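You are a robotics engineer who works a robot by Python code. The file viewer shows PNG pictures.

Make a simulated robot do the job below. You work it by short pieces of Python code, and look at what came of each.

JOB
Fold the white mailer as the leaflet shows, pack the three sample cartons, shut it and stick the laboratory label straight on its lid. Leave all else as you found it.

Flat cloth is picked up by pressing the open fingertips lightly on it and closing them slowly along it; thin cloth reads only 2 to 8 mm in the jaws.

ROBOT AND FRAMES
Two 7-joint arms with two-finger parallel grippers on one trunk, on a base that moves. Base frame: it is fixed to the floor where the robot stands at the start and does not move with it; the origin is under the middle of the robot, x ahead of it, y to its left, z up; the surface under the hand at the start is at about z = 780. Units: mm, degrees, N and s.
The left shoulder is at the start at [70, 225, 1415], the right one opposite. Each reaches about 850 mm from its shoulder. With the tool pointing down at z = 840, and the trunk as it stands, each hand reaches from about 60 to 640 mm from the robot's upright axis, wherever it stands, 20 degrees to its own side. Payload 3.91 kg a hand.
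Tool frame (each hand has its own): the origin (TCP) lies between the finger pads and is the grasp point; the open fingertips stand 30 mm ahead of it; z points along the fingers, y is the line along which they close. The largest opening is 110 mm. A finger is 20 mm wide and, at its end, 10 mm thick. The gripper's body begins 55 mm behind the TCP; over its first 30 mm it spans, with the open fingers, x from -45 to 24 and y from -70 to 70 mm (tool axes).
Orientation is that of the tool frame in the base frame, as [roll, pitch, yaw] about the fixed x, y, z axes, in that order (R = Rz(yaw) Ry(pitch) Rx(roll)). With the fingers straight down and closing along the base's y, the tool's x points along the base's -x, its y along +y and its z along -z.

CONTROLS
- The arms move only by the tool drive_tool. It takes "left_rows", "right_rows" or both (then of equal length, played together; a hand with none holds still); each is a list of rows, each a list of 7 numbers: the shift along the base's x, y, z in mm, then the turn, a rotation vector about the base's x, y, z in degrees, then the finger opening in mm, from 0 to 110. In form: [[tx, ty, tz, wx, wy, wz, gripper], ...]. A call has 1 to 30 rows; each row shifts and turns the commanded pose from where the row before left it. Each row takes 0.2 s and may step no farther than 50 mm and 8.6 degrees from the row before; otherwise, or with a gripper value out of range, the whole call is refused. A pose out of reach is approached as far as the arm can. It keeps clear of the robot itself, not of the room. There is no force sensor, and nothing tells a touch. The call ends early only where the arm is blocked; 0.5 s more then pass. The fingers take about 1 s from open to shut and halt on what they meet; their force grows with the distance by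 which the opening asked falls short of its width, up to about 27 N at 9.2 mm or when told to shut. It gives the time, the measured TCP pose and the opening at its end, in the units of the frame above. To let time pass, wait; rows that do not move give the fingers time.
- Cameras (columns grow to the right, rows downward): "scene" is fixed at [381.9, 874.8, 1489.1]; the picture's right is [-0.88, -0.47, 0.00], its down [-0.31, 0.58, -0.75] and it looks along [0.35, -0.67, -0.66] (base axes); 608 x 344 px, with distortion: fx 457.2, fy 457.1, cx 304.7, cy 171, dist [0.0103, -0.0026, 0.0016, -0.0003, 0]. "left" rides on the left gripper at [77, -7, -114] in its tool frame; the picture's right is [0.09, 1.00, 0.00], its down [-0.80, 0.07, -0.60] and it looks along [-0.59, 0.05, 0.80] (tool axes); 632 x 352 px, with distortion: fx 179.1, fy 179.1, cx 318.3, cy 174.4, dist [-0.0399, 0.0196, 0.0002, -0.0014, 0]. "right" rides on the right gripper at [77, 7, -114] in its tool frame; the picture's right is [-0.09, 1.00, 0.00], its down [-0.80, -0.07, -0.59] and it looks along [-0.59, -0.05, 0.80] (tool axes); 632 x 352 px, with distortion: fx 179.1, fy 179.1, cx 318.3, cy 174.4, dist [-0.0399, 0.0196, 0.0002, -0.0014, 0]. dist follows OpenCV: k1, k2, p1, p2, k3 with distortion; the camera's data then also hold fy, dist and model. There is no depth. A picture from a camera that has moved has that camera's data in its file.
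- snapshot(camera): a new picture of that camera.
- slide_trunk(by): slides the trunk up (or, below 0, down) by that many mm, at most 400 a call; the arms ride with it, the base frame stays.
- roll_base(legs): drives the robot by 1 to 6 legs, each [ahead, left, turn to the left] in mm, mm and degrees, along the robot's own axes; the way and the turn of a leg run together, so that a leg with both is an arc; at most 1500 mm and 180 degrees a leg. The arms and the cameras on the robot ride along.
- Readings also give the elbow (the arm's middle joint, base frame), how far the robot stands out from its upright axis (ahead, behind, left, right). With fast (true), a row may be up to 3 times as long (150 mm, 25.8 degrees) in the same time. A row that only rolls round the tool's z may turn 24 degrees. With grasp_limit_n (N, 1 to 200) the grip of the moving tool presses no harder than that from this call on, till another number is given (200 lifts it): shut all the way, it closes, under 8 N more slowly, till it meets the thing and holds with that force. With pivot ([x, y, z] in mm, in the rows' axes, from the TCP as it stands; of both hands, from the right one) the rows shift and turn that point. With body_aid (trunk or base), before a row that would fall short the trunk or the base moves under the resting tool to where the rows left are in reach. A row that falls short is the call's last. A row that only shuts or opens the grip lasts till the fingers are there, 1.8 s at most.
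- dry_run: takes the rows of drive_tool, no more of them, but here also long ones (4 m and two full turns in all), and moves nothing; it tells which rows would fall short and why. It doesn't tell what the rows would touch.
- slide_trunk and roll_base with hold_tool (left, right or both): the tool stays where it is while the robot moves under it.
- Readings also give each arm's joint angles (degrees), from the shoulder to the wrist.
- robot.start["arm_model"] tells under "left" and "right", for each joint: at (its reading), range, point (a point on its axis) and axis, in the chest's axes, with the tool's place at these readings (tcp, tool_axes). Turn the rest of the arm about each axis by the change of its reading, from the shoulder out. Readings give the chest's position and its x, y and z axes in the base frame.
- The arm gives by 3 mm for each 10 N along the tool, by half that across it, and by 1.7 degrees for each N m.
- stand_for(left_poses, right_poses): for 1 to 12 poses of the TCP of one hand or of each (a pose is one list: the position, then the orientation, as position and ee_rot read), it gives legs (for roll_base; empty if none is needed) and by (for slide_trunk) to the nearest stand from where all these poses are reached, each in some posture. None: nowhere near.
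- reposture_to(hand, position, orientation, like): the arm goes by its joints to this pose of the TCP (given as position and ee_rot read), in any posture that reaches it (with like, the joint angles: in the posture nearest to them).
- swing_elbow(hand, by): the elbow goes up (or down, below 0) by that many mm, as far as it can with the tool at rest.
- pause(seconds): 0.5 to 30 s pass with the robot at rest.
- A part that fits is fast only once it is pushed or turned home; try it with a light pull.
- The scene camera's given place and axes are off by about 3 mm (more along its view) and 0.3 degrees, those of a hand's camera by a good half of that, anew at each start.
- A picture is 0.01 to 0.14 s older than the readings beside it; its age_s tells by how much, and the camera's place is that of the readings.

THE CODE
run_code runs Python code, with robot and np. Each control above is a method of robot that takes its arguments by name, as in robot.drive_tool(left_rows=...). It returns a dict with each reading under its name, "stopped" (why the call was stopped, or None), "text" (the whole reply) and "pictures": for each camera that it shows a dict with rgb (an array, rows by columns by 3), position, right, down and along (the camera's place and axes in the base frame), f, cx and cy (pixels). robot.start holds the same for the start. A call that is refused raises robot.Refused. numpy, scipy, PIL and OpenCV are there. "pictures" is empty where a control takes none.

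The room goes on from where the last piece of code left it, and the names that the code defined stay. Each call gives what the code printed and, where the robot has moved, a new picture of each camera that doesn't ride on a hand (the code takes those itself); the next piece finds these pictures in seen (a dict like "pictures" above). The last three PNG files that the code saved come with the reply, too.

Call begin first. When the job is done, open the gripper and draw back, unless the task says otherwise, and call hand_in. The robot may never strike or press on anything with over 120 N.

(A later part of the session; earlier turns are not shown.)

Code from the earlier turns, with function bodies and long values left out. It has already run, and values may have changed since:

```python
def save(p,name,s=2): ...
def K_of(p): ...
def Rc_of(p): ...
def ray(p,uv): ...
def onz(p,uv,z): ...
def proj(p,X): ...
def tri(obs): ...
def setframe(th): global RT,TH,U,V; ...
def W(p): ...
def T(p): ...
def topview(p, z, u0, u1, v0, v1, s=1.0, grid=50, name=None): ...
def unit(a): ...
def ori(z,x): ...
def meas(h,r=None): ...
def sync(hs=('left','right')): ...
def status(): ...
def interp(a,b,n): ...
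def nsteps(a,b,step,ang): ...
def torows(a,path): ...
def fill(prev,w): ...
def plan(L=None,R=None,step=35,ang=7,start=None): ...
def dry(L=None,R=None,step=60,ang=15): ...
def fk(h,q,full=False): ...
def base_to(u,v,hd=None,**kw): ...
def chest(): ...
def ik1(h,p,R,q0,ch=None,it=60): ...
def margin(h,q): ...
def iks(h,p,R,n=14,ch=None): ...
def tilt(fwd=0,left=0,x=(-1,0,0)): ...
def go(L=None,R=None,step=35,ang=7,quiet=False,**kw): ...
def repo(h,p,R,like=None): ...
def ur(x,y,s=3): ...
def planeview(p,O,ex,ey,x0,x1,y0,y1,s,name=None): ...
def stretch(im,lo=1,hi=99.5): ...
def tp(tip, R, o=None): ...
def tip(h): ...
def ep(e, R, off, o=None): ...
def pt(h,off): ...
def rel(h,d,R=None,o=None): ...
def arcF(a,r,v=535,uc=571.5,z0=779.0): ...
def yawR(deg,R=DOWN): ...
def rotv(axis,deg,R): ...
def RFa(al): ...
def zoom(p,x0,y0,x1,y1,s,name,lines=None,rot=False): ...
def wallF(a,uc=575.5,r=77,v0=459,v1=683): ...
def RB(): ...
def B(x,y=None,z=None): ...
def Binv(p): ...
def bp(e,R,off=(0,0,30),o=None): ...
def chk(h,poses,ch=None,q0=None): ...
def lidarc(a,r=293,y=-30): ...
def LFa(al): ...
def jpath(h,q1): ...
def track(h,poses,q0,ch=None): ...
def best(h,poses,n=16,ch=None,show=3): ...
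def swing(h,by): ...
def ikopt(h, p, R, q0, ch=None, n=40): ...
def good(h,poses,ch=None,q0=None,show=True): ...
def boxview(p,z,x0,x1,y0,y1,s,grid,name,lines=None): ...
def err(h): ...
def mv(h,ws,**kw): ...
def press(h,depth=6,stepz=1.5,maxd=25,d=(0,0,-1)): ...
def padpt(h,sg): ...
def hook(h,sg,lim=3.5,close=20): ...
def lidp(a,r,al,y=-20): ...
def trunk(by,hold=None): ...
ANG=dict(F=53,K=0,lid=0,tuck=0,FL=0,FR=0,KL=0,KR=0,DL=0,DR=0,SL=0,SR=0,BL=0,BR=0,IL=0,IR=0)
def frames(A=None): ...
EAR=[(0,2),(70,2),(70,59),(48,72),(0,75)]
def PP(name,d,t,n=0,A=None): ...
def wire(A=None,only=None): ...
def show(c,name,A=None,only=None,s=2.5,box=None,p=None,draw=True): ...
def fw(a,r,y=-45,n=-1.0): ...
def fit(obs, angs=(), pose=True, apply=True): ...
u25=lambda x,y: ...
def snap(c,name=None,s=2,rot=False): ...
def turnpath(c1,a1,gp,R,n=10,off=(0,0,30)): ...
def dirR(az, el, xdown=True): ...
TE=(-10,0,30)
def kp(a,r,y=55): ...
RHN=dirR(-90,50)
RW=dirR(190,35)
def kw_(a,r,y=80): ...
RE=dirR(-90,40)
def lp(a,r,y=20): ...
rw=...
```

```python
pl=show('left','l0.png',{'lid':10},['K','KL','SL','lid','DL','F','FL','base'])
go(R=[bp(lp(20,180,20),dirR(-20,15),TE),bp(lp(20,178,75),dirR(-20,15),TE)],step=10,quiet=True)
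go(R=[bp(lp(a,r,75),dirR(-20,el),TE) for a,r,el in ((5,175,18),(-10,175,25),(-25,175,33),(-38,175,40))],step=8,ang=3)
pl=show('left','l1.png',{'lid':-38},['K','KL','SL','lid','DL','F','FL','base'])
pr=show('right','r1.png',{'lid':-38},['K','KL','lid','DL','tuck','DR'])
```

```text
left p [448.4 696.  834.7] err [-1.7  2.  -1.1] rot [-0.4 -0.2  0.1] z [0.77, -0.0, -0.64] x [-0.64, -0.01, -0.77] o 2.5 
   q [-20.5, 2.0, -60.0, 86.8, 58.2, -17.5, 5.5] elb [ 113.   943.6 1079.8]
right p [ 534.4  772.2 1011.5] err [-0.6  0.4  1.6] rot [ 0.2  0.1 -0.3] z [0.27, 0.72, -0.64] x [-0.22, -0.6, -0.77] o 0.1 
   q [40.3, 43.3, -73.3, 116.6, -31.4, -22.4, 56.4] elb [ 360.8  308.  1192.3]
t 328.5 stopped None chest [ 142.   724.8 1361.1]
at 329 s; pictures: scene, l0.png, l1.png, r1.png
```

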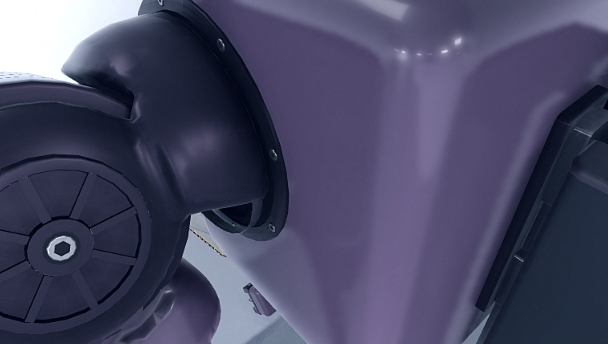

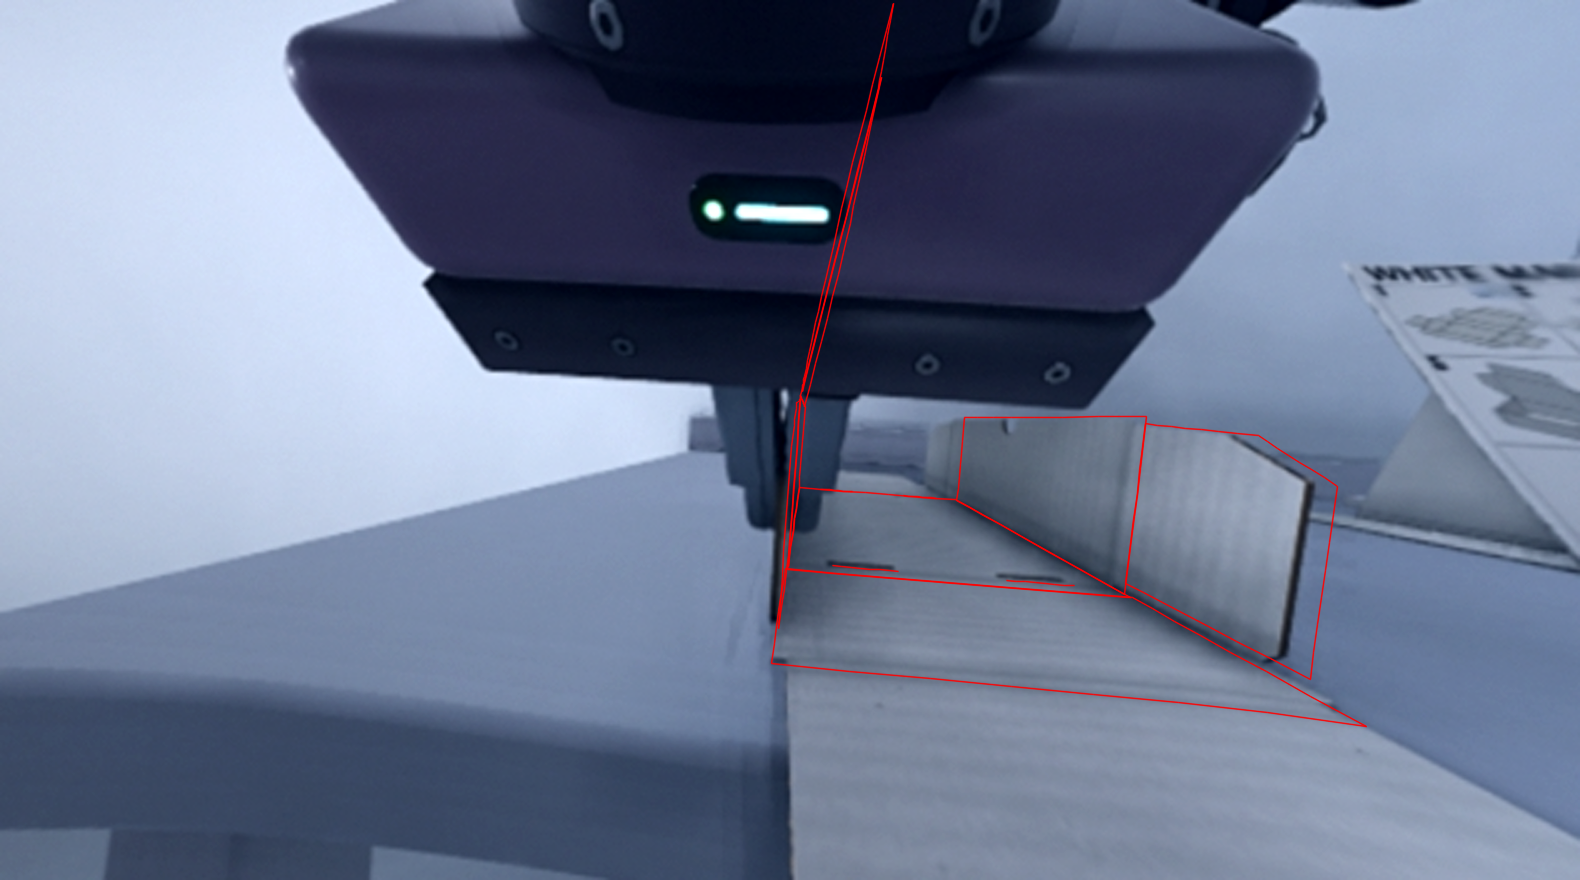

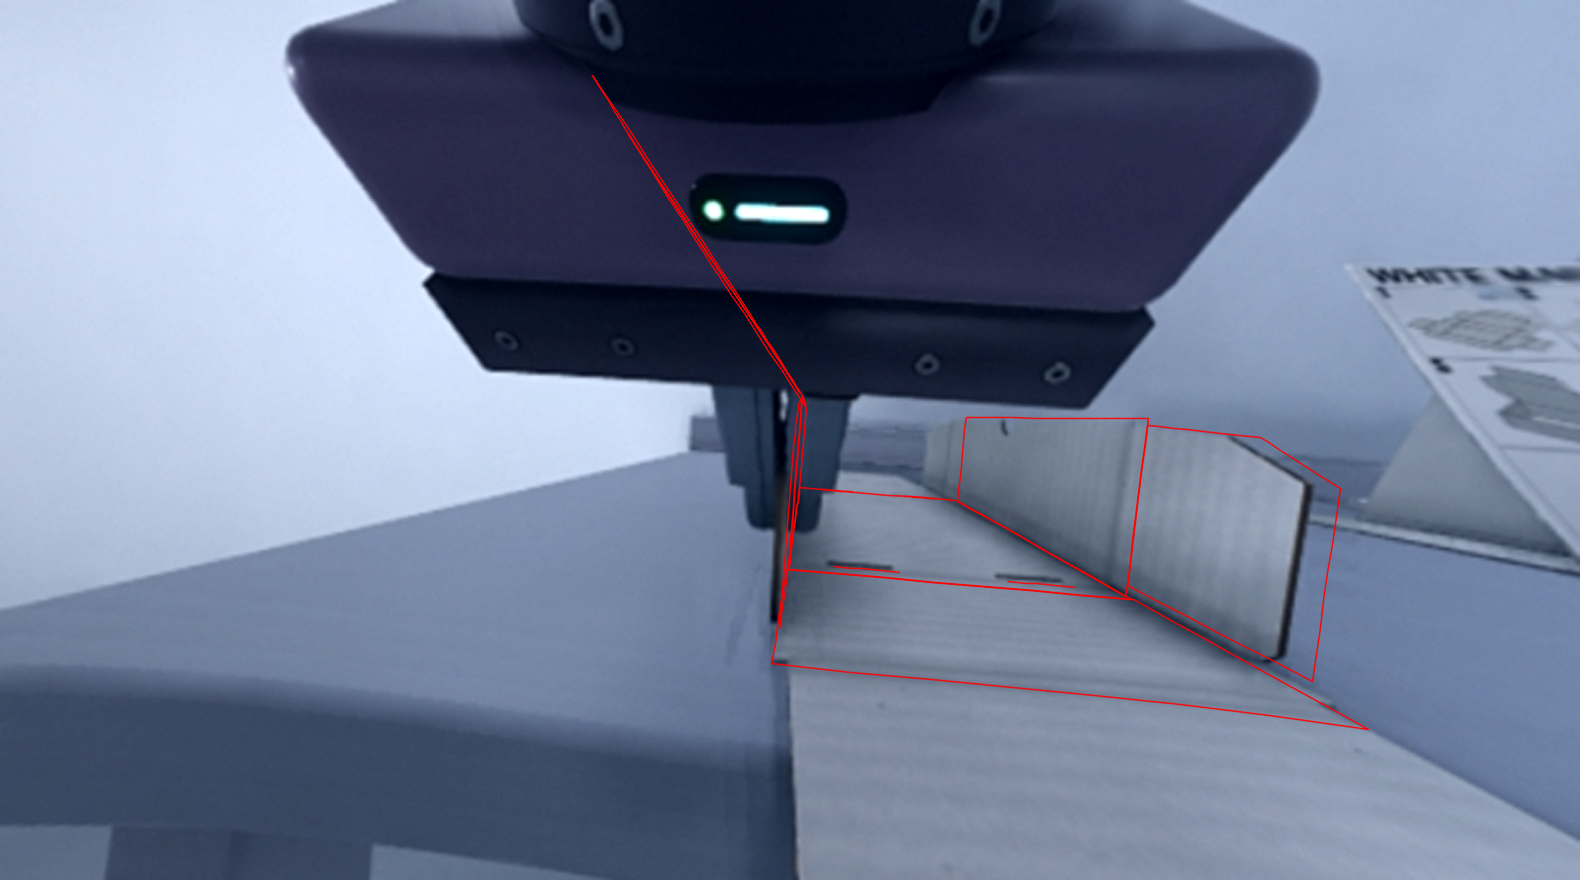

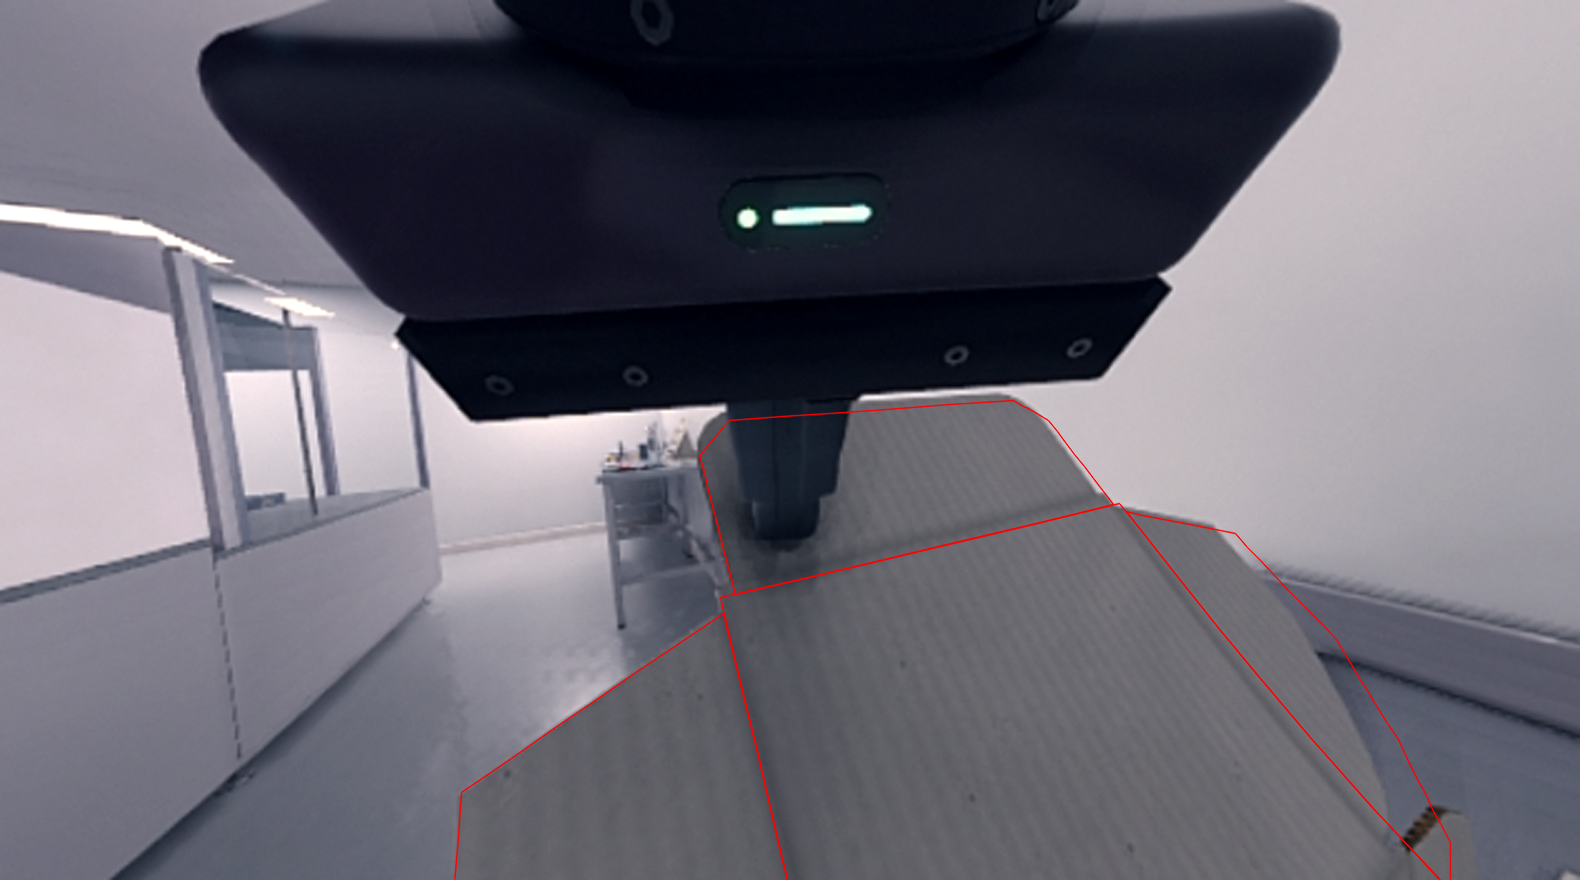

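```python
go(R=[bp(lp(a,r,75),dirR(-20,el),TE) for a,r,el in ((-15,175,30),(15,175,25),(40,190,25))],step=12,quiet=True)
go(L=[(None,None,50),bp((74,215,93),RE,o=50),bp((60,270,150),dirR(-90,25),o=110)],step=20,quiet=True)
pl=show('left','l1.png',{'lid':-8},['K','KL','SL','lid','DL','F','FL','base','tuck'])
pr=show('right','r1.png',{'lid':-8})
```

```text
STOPPED None
["left hand out of reach, approached as far as the arm can: row 8 (row 8: the arm would meet the robot's body; short by 10.0 mm and 2.0 degrees)"]
left p [360.  690.8 912.3] err [ 37.1  10.8 -30.9] rot [ 0.5  9.4 -0. ] z [0.83, 0.0, -0.56] x [-0.56, 0.01, -0.83] o 110.1 
   q [-23.0, 8.0, -80.4, 98.0, 80.6, -12.6, -0.2] elb [  97.3  971.4 1088. ]
right p [ 535.5  540.5 1008.8] err [1.2 0.4 3.1] rot [ 0.3 -0.  -0.4] z [0.32, 0.85, -0.42] x [-0.15, -0.39, -0.91] o 0.1 
   q [24.7, 81.1, -67.4, 113.6, -9.1, 26.3, 44.3] elb [ 243.6  205.2 1305.4]
t 336.7 stopped None chest [ 141.3  723.7 1360.9]
Traceback (most recent call last):
  File "code67", line 3, in <module>
    go(L=[(None,None,50),bp((74,215,93),RE,o=50),bp((60,270,150),dirR(-90,25),o=110)],step=20,quiet=True)
    ~~^^^^^^^^^^^^^^^^^^^^^^^^^^^^^^^^^^^^^^^^^^^^^^^^^^^^^^^^^^^^^^^^^^^^^^^^^^^^^^^^^^^^^^^^^^^^^^^^^^^
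  File "code6", line 38, in go
    print('STOPPED',r['stopped']); print([l for l in r['text'].split('\n') if 'reach' in l or 'short' in l or 'block' in l]); status(); sync(list(paths)); raise RuntimeError('stopped')
                                                                                                                                                           ^^^^^^^^^^^^^^^^^^^^^^^^^^^^^
RuntimeError: stopped
at 337 s; pictures: scene
```

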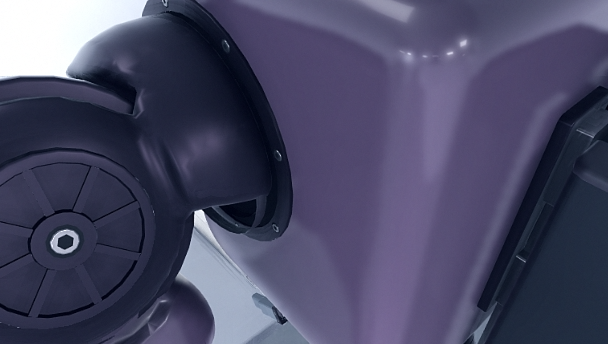

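```python
pl=show('left','l1.png',{'lid':-8},['K','KL','SL','lid','DL','F','FL','base','tuck'])
pr=show('right','r1.png',{'lid':-8})
```

```text
at 337 s; pictures: l1.png, r1.png
```

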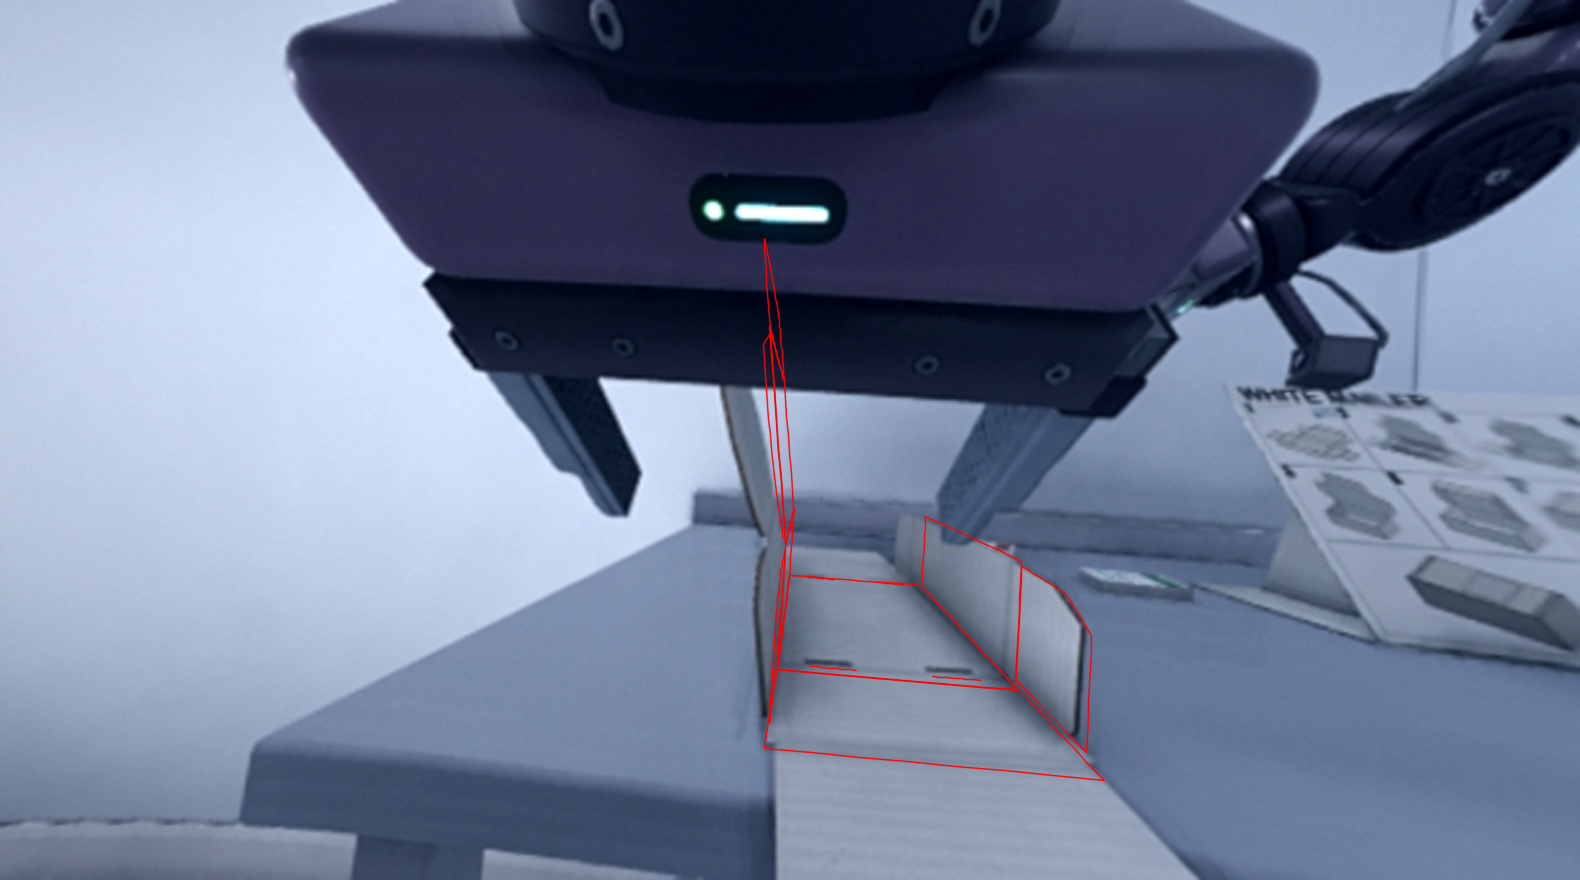

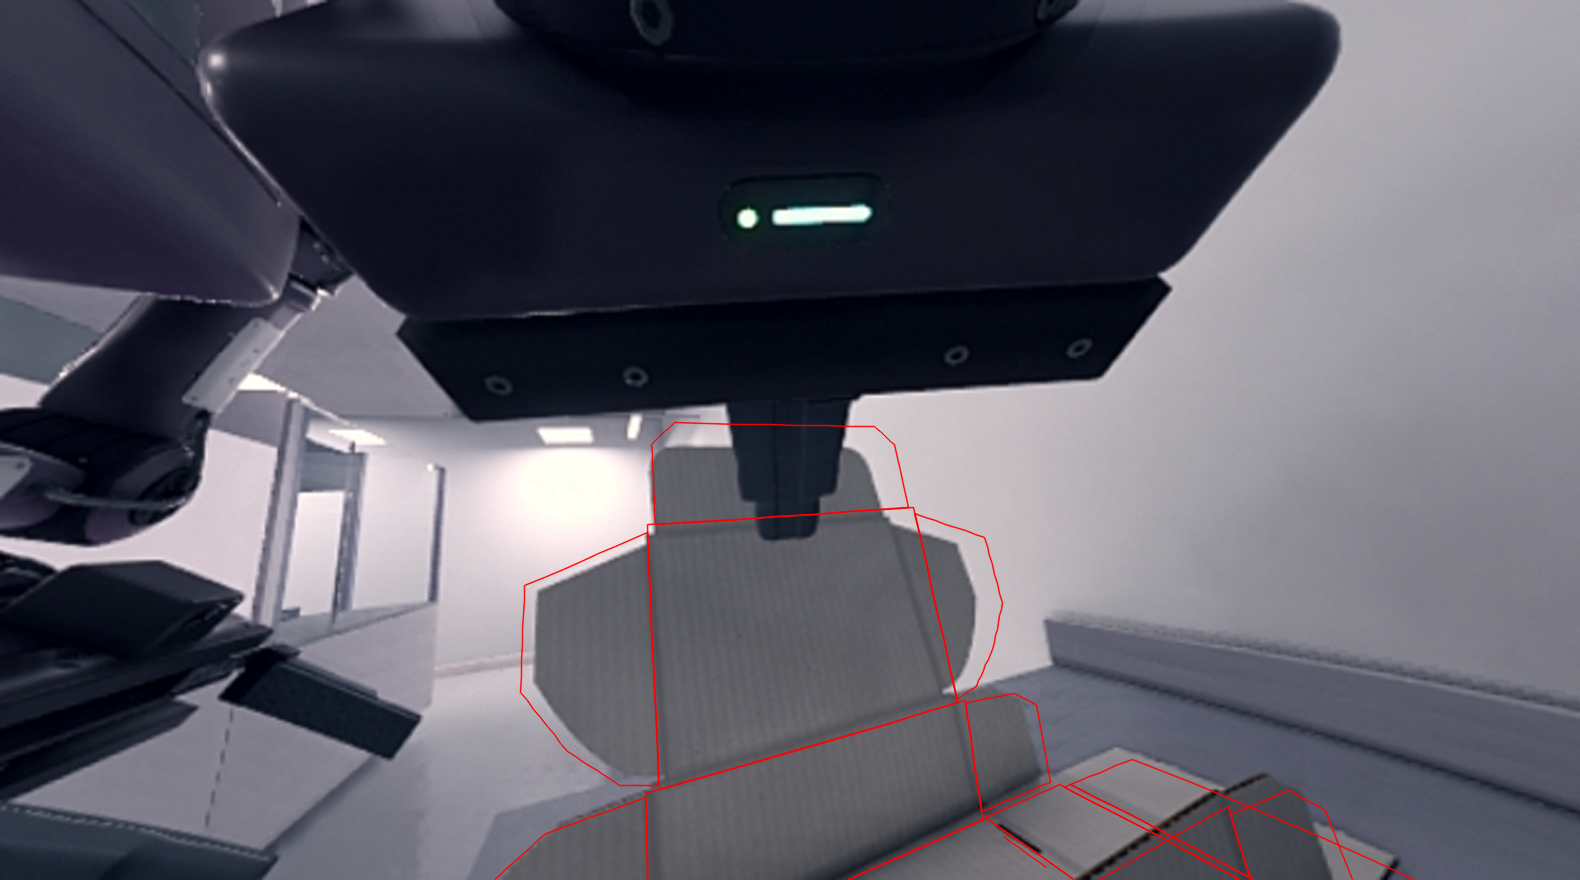

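```python
ANG['lid']=-10
fit([(pl,u25(805,662),'base',(54,109,1)),(pl,u25(851,664),'base',(24,109,1)),(pl,u25(926,669),'base',(-24,109,1)),(pl,u25(972,671),'base',(-54,109,1)),(pl,u25(766,714),'KL',(70,5)),(pl,u25(756,600),'KL',(70,59)),
(pl,u25(722,390),'DL',(68,60),(68,114)),(pl,u25(1083,632),'FL',(70,59)),(pl,u25(1078,735),'FL',(70,5)),(pl,u25(880,553),'IR',(74,-69)),
(pr,u25(997,826),'base',(54,-109,1)),(pr,u25(1040,851),'base',(24,-109,1)),(pr,u25(1117,748),'IR',(74,69)),(pr,u25(888,518),'lid',(144,-107)),(pr,u25(537,591),'DL',(68,114)),(pr,u25(958,544),'DR',(68,114)),(pr,u25(1263,774),'FR',(48,72))],['K','lid','F'])
show('left','l1.png',p=pl);show('right','r1.png',p=pr);
```

```text
c [627.5 625.6 780.5] a 91.94 {'K': np.float64(80.4), 'lid': np.float64(-5.6), 'F': np.float64(89.7)} res [-0.3  0.2 -0.3 -0.3  0.2 -0.3  0.2 -0.7 -1.3 -1.4 -0.7 -3.1  0.7  1.2  1.9  1.6 -1.5  0.7  0.1 -0.2  0.3  0.5 -0.7  0.1 -0.6 -0.8  0.9  0.   1.2
  0.9  0.8 -1.1  0.9]
at 337 s; pictures: l1.png, r1.png
```

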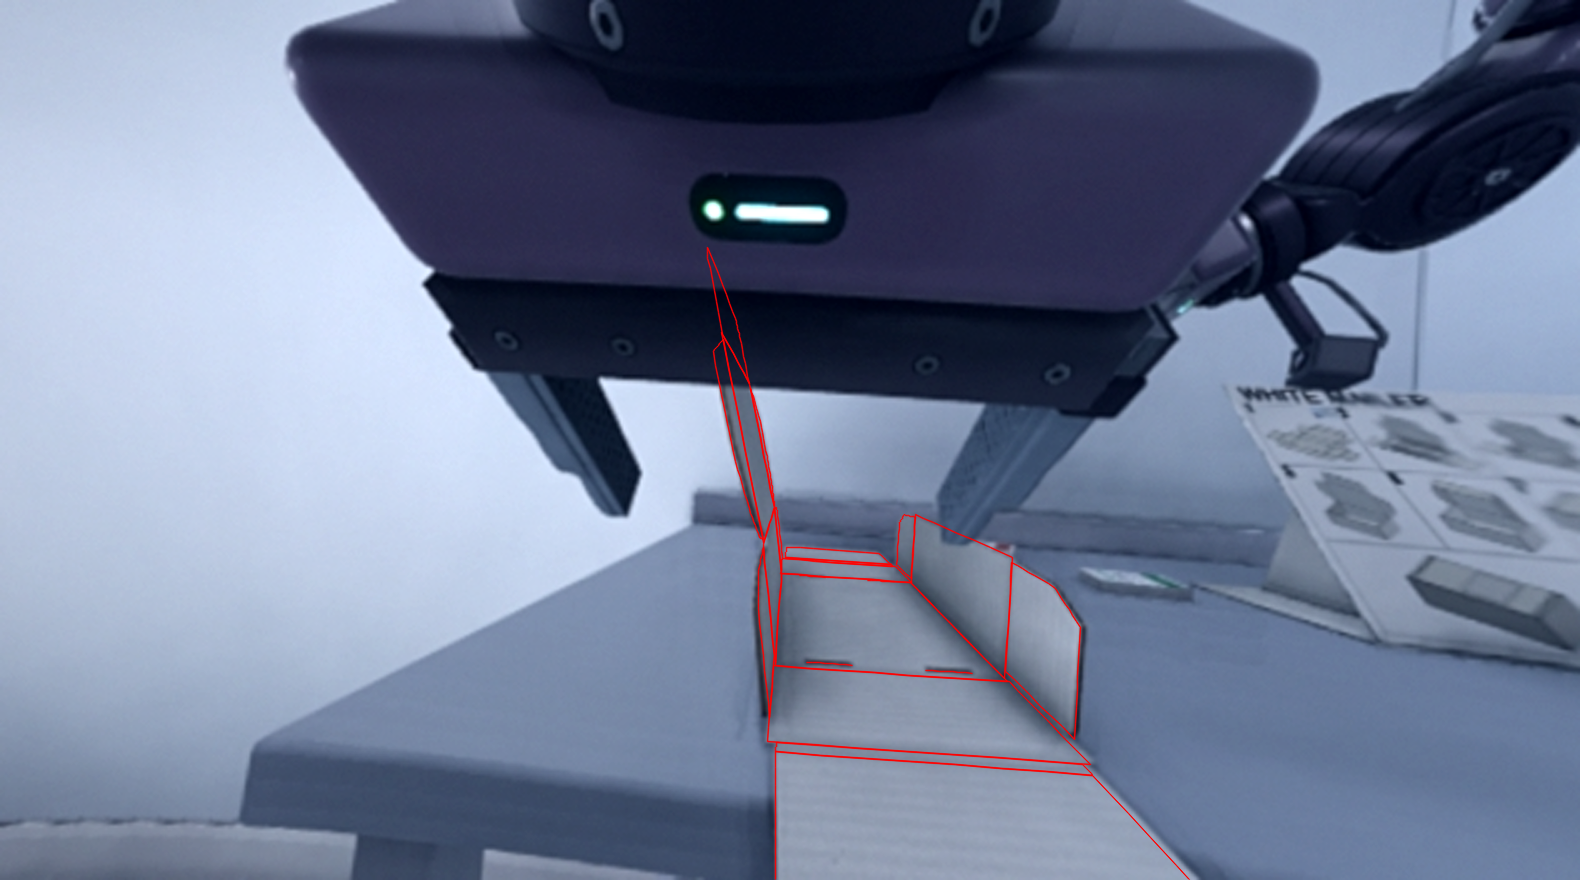

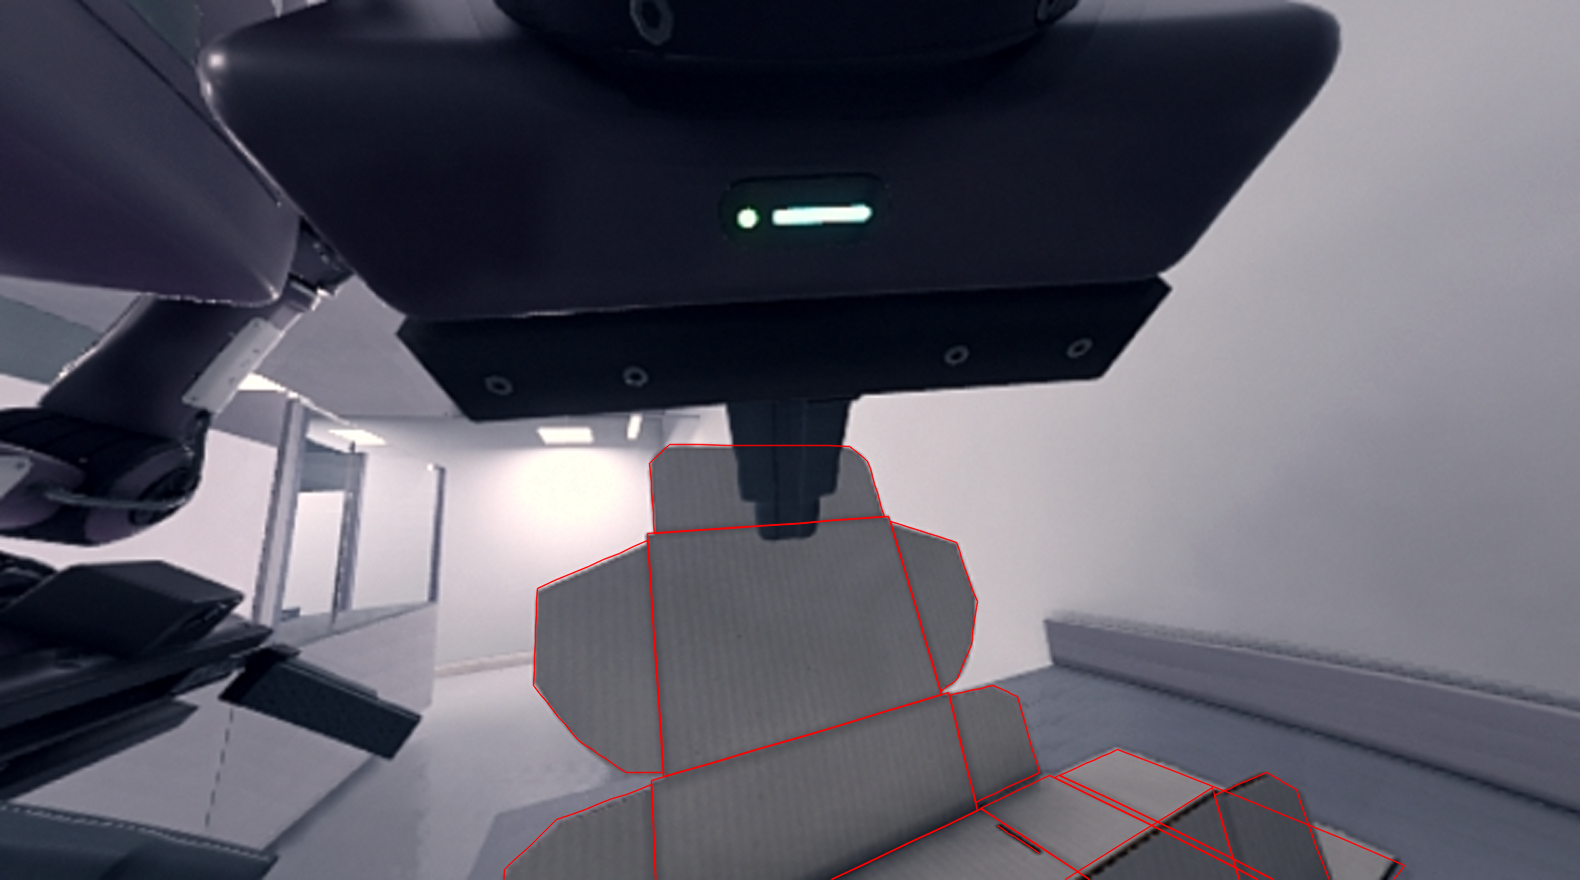

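```python
go(L=[bp((170,230,110),dirR(250,40),o=0),bp((160,130,80),dirR(215,38),o=0),bp((125,80,58),RW,TE)],R=[bp((-140,140,200),dirR(-45,35),o=90),bp((-10,210,110),RHN,o=90),bp((0,165,60),RHN,o=90),bp((0,162,12),RHN,o=90)],quiet=True)
press('right',7)
def kfold(amax):
    go(L=[bp(kw_(a,58),dirR(190,el),TE) for a,el in ((78,36),(90,38),(100,40),(110,42),(120,45),(amax-5,48),(amax,50))],step=6,quiet=True)
    robot.pause(seconds=1.0); e=Binv(pt('left',TE)); print('reached',np.degrees(np.arctan2(e[2]-1,e[0]-74))+3)
    go(L=[bp(kw_(a,58),dirR(190,el),TE) for a,el in ((110,42),(90,38),(70,35))]+[bp((140,80,55),RW,TE)],step=10,quiet=True)
kfold(137)
pl=show('left','l1.png',{'K':90},['K','KL','KR','SL','lid','DL','DR'])
pr=show('right','r1.png',{'K':90},['K','KL','base','SL','F','FL'])
```

```text
press right moved 13.5 lag 6.3 tip [ -0.8 161.4   8. ]
reached 133.94898963950862
at 355 s; pictures: scene, l1.png, r1.png
```

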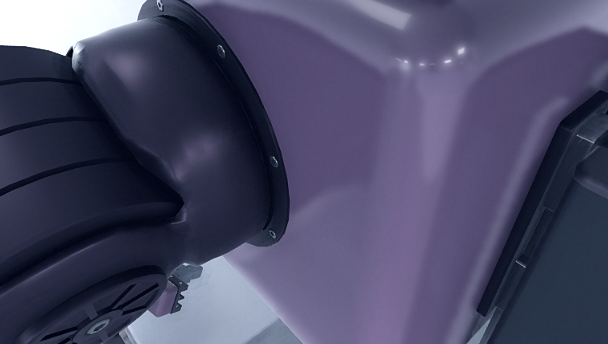

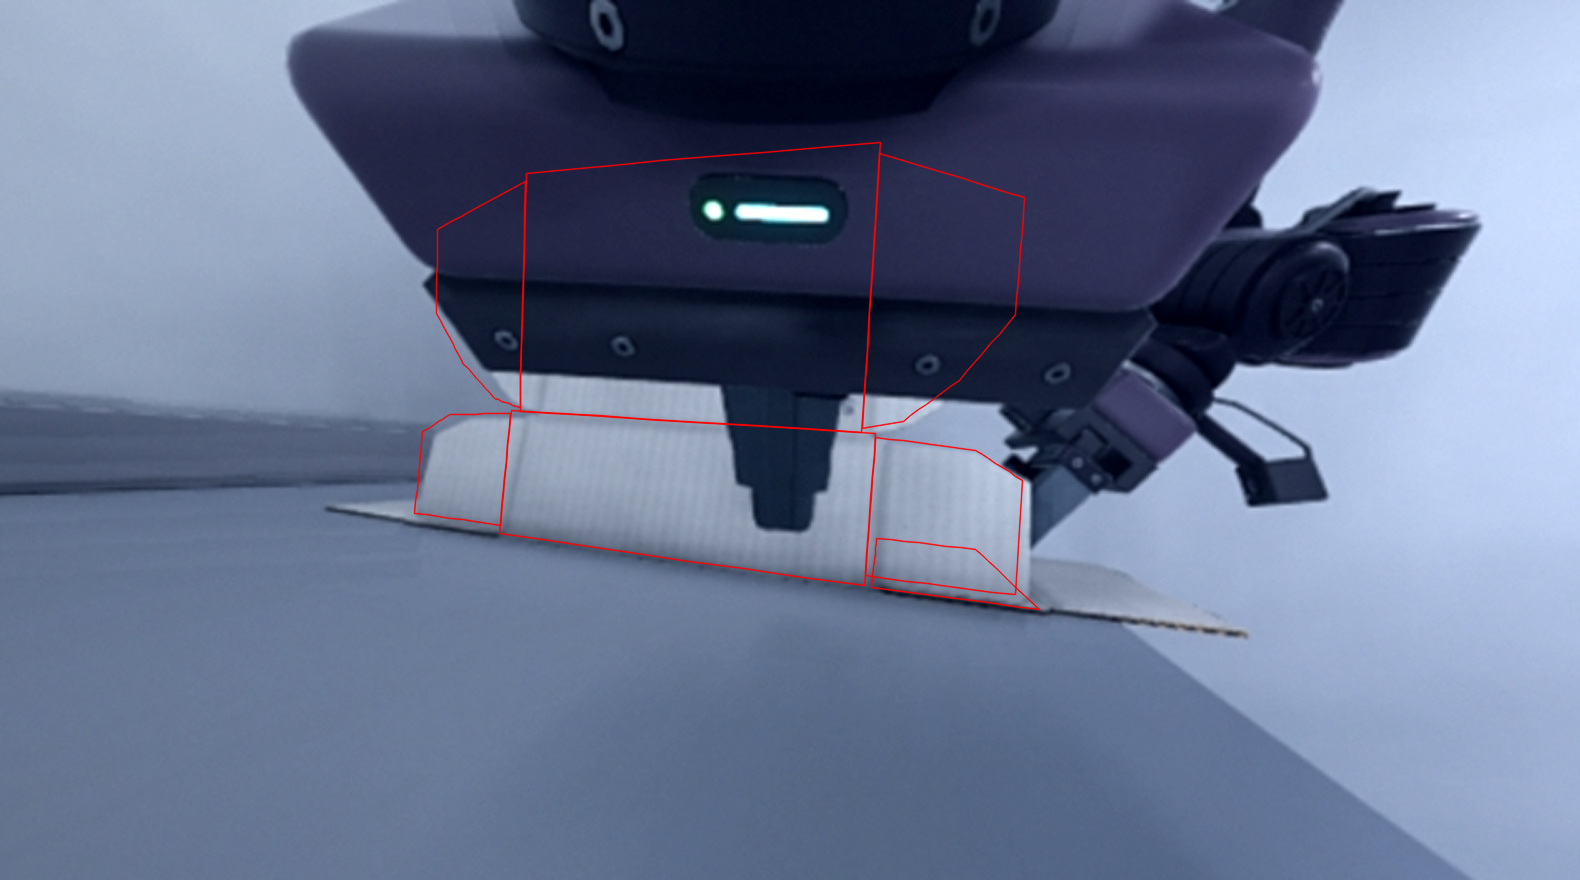

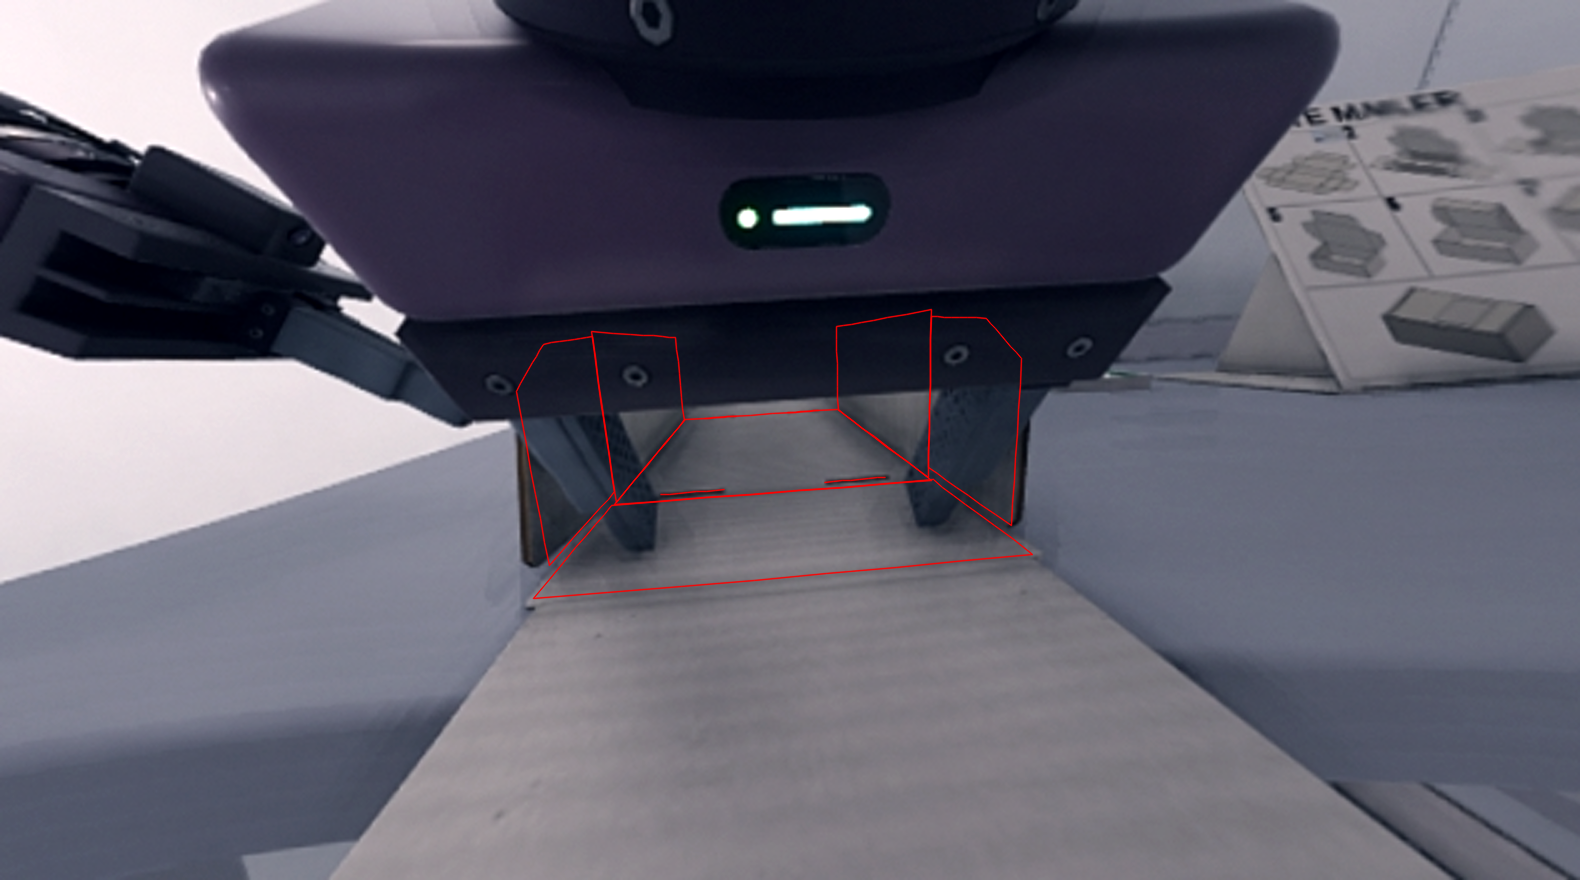

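```python
go(R=[rel('right',(-5,0,15)),bp((20,215,130),dirR(-90,35),o=110)],L=[bp((230,150,130),dirR(215,30),o=110)],quiet=True)
pl=show('left','l1.png',{'K':94})
pr=show('right','r1.png',{'K':94})
```

```text
at 357 s; pictures: scene, l1.png, r1.png
```

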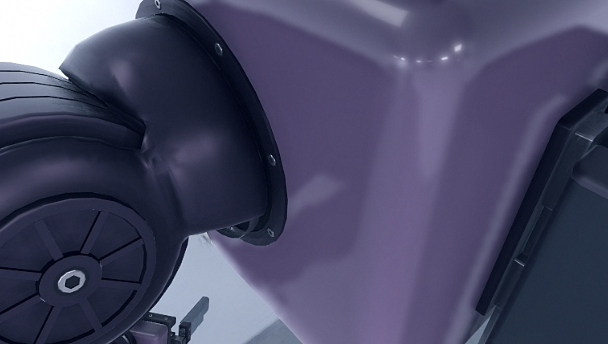

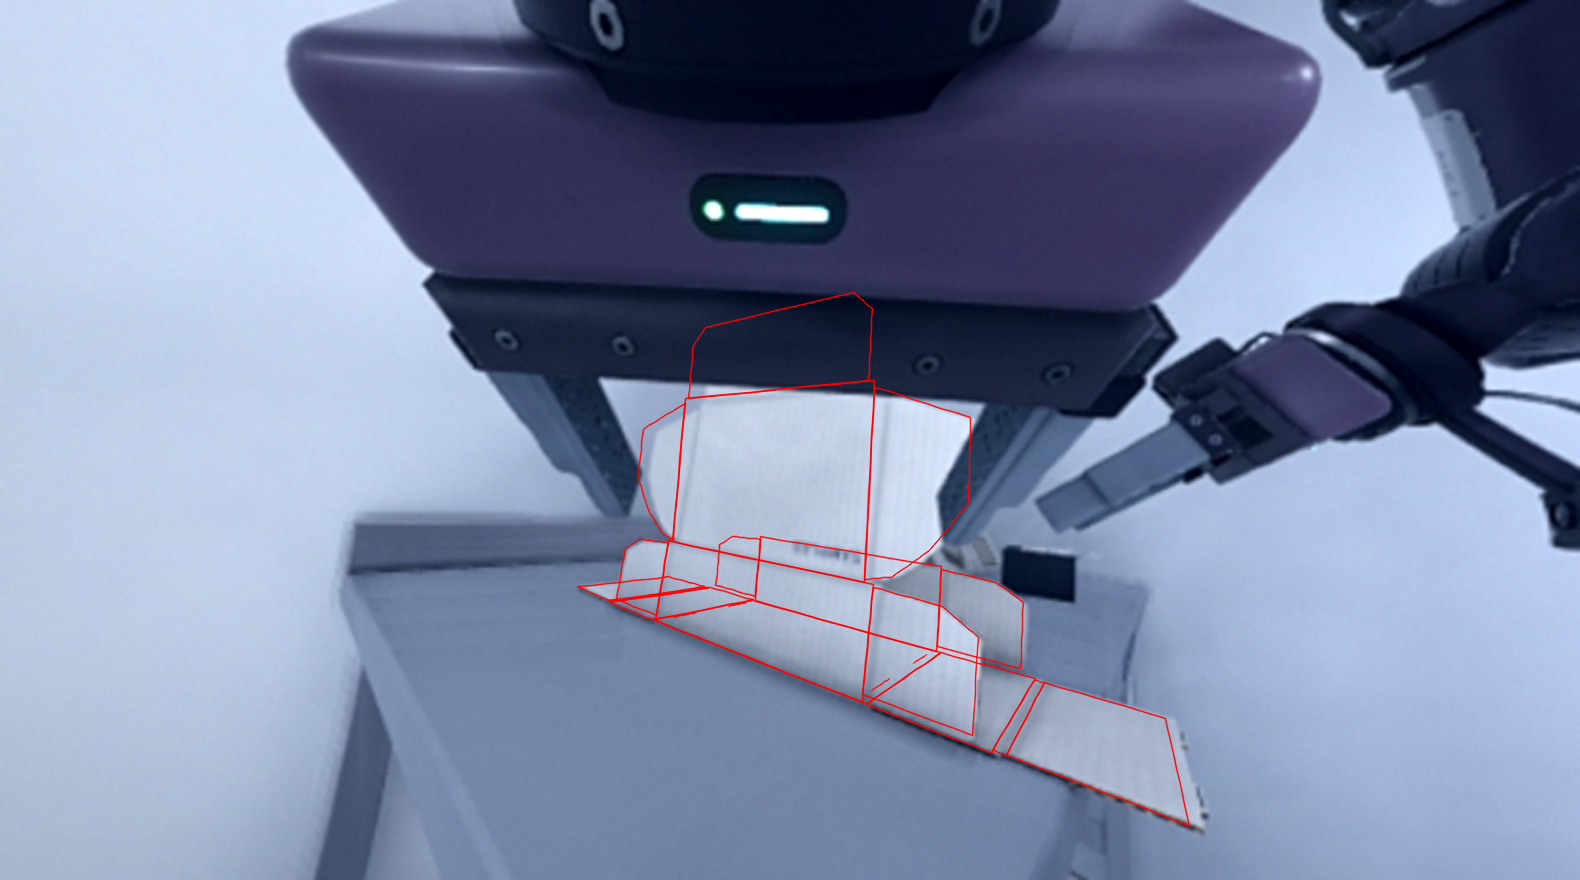

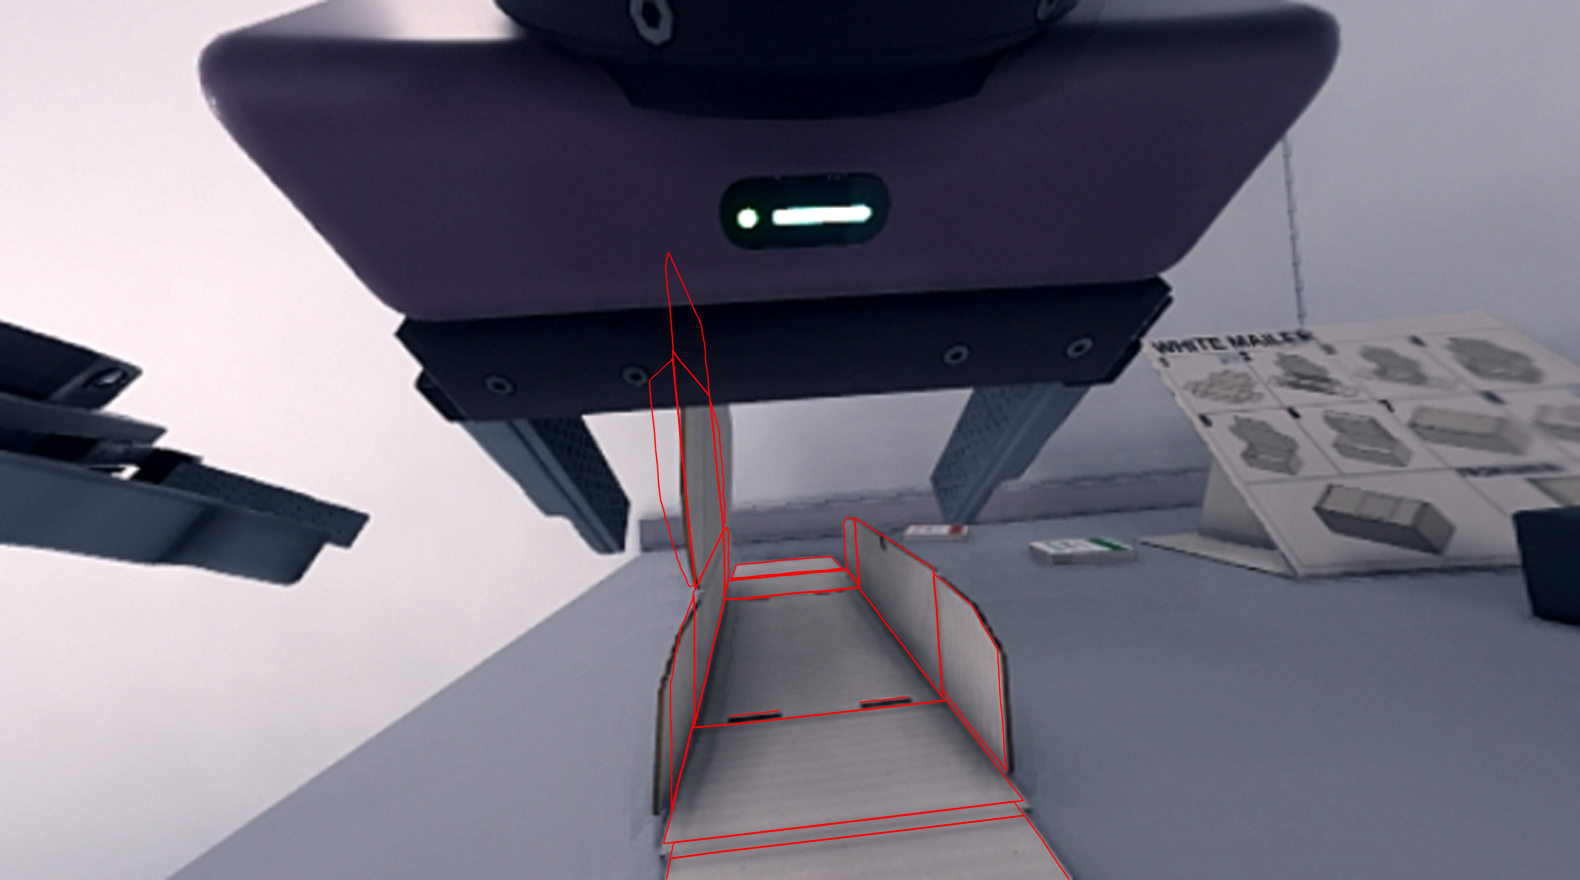

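```python
ANG.update(K=95,lid=-3)
fit([(pr,u25(728,720),'base',(54,109,1)),(pr,u25(780,716),'base',(24,109,1)),(pr,u25(861,707),'base',(-24,109,1)),(pr,u25(911,701),'base',(-54,109,1)),(pr,u25(657,812),'KL',(70,5)),(pr,u25(662,690),'KL',(70,59)),
(pr,u25(682,420),'DL',(68,60),(68,114)),(pr,u25(730,420),'DR',(68,60),(68,114)),(pr,u25(1003,655),'FL',(70,59)),(pr,u25(834,557),'IR',(74,-69)),(pr,u25(736,565),'IR',(74,69)),
(pl,u25(579,587),'IR',(74,69)),(pl,u25(1203,830),'IL',(74,69)),(pl,u25(627,548),'KR',(70,59)),(pl,u25(982,640),'KL',(70,59)),(pl,u25(650,430),'DR',(68,114))],['K','lid','F','KL'])
Rg=dirR(-90+ANG['KL'],40); 
ge=PP('KL',36,36); ga=ge-Rg[:,2]*85
go(R=[bp((-60,200,170),dirR(-60,35),o=0),bp(lp(40,190,75),dirR(-20,25),TE,0)],L=[bp((170,230,110),dirR(250,40),o=40),bp(ga,Rg,o=40)],quiet=True)
go(L=[bp(ge,Rg,o=40)],step=12,quiet=True)
pl=show('left','l0.png',None,['K','KL','SL','lid','DL'])
go(L=[(None,None,0)],quiet=True); print(meas('left')[2])
go(R=[bp(lp(a,r,75),dirR(-20,el),TE) for a,r,el in ((10,175,25),(-10,175,28),(-25,175,33),(-38,175,40),(-47,175,45))],step=8,ang=3,quiet=True)
pr=show('right','r0.png',{'lid':-47},['K','KL','lid','DL','tuck','DR'])
go(R=[bp(lp(a,r,75),dirR(-20,el),TE) for a,r,el in ((-15,175,30),(15,175,25),(40,190,25))],step=12,quiet=True)
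go(L=[(None,None,50),bp(ga,Rg,o=50),bp(ga+[10,15,35],Rg,o=110)],step=20,quiet=True)
pl=show('left','l1.png',{'lid':-14,'K':92})
```

```text
c [623.7 625.2 780.5] a 92.03 {'K': np.float64(96.3), 'lid': np.float64(-2.3), 'F': np.float64(89.5), 'KL': np.float64(-4.8)} res [-0.4  0.3 -0.1  0.8 -0.   0.7  0.2  0.5  0.  -1.8  0.2  1.1  0.8  0.2  0.1  0.9  1.2  0.3  0.1  0.2  0.2  0.   0.5 -0.3 -0.8 -0.4 -0.5  0.5 -2.1
 -0.4]
2.2
at 381 s; pictures: scene, l0.png, r0.png, l1.png
```

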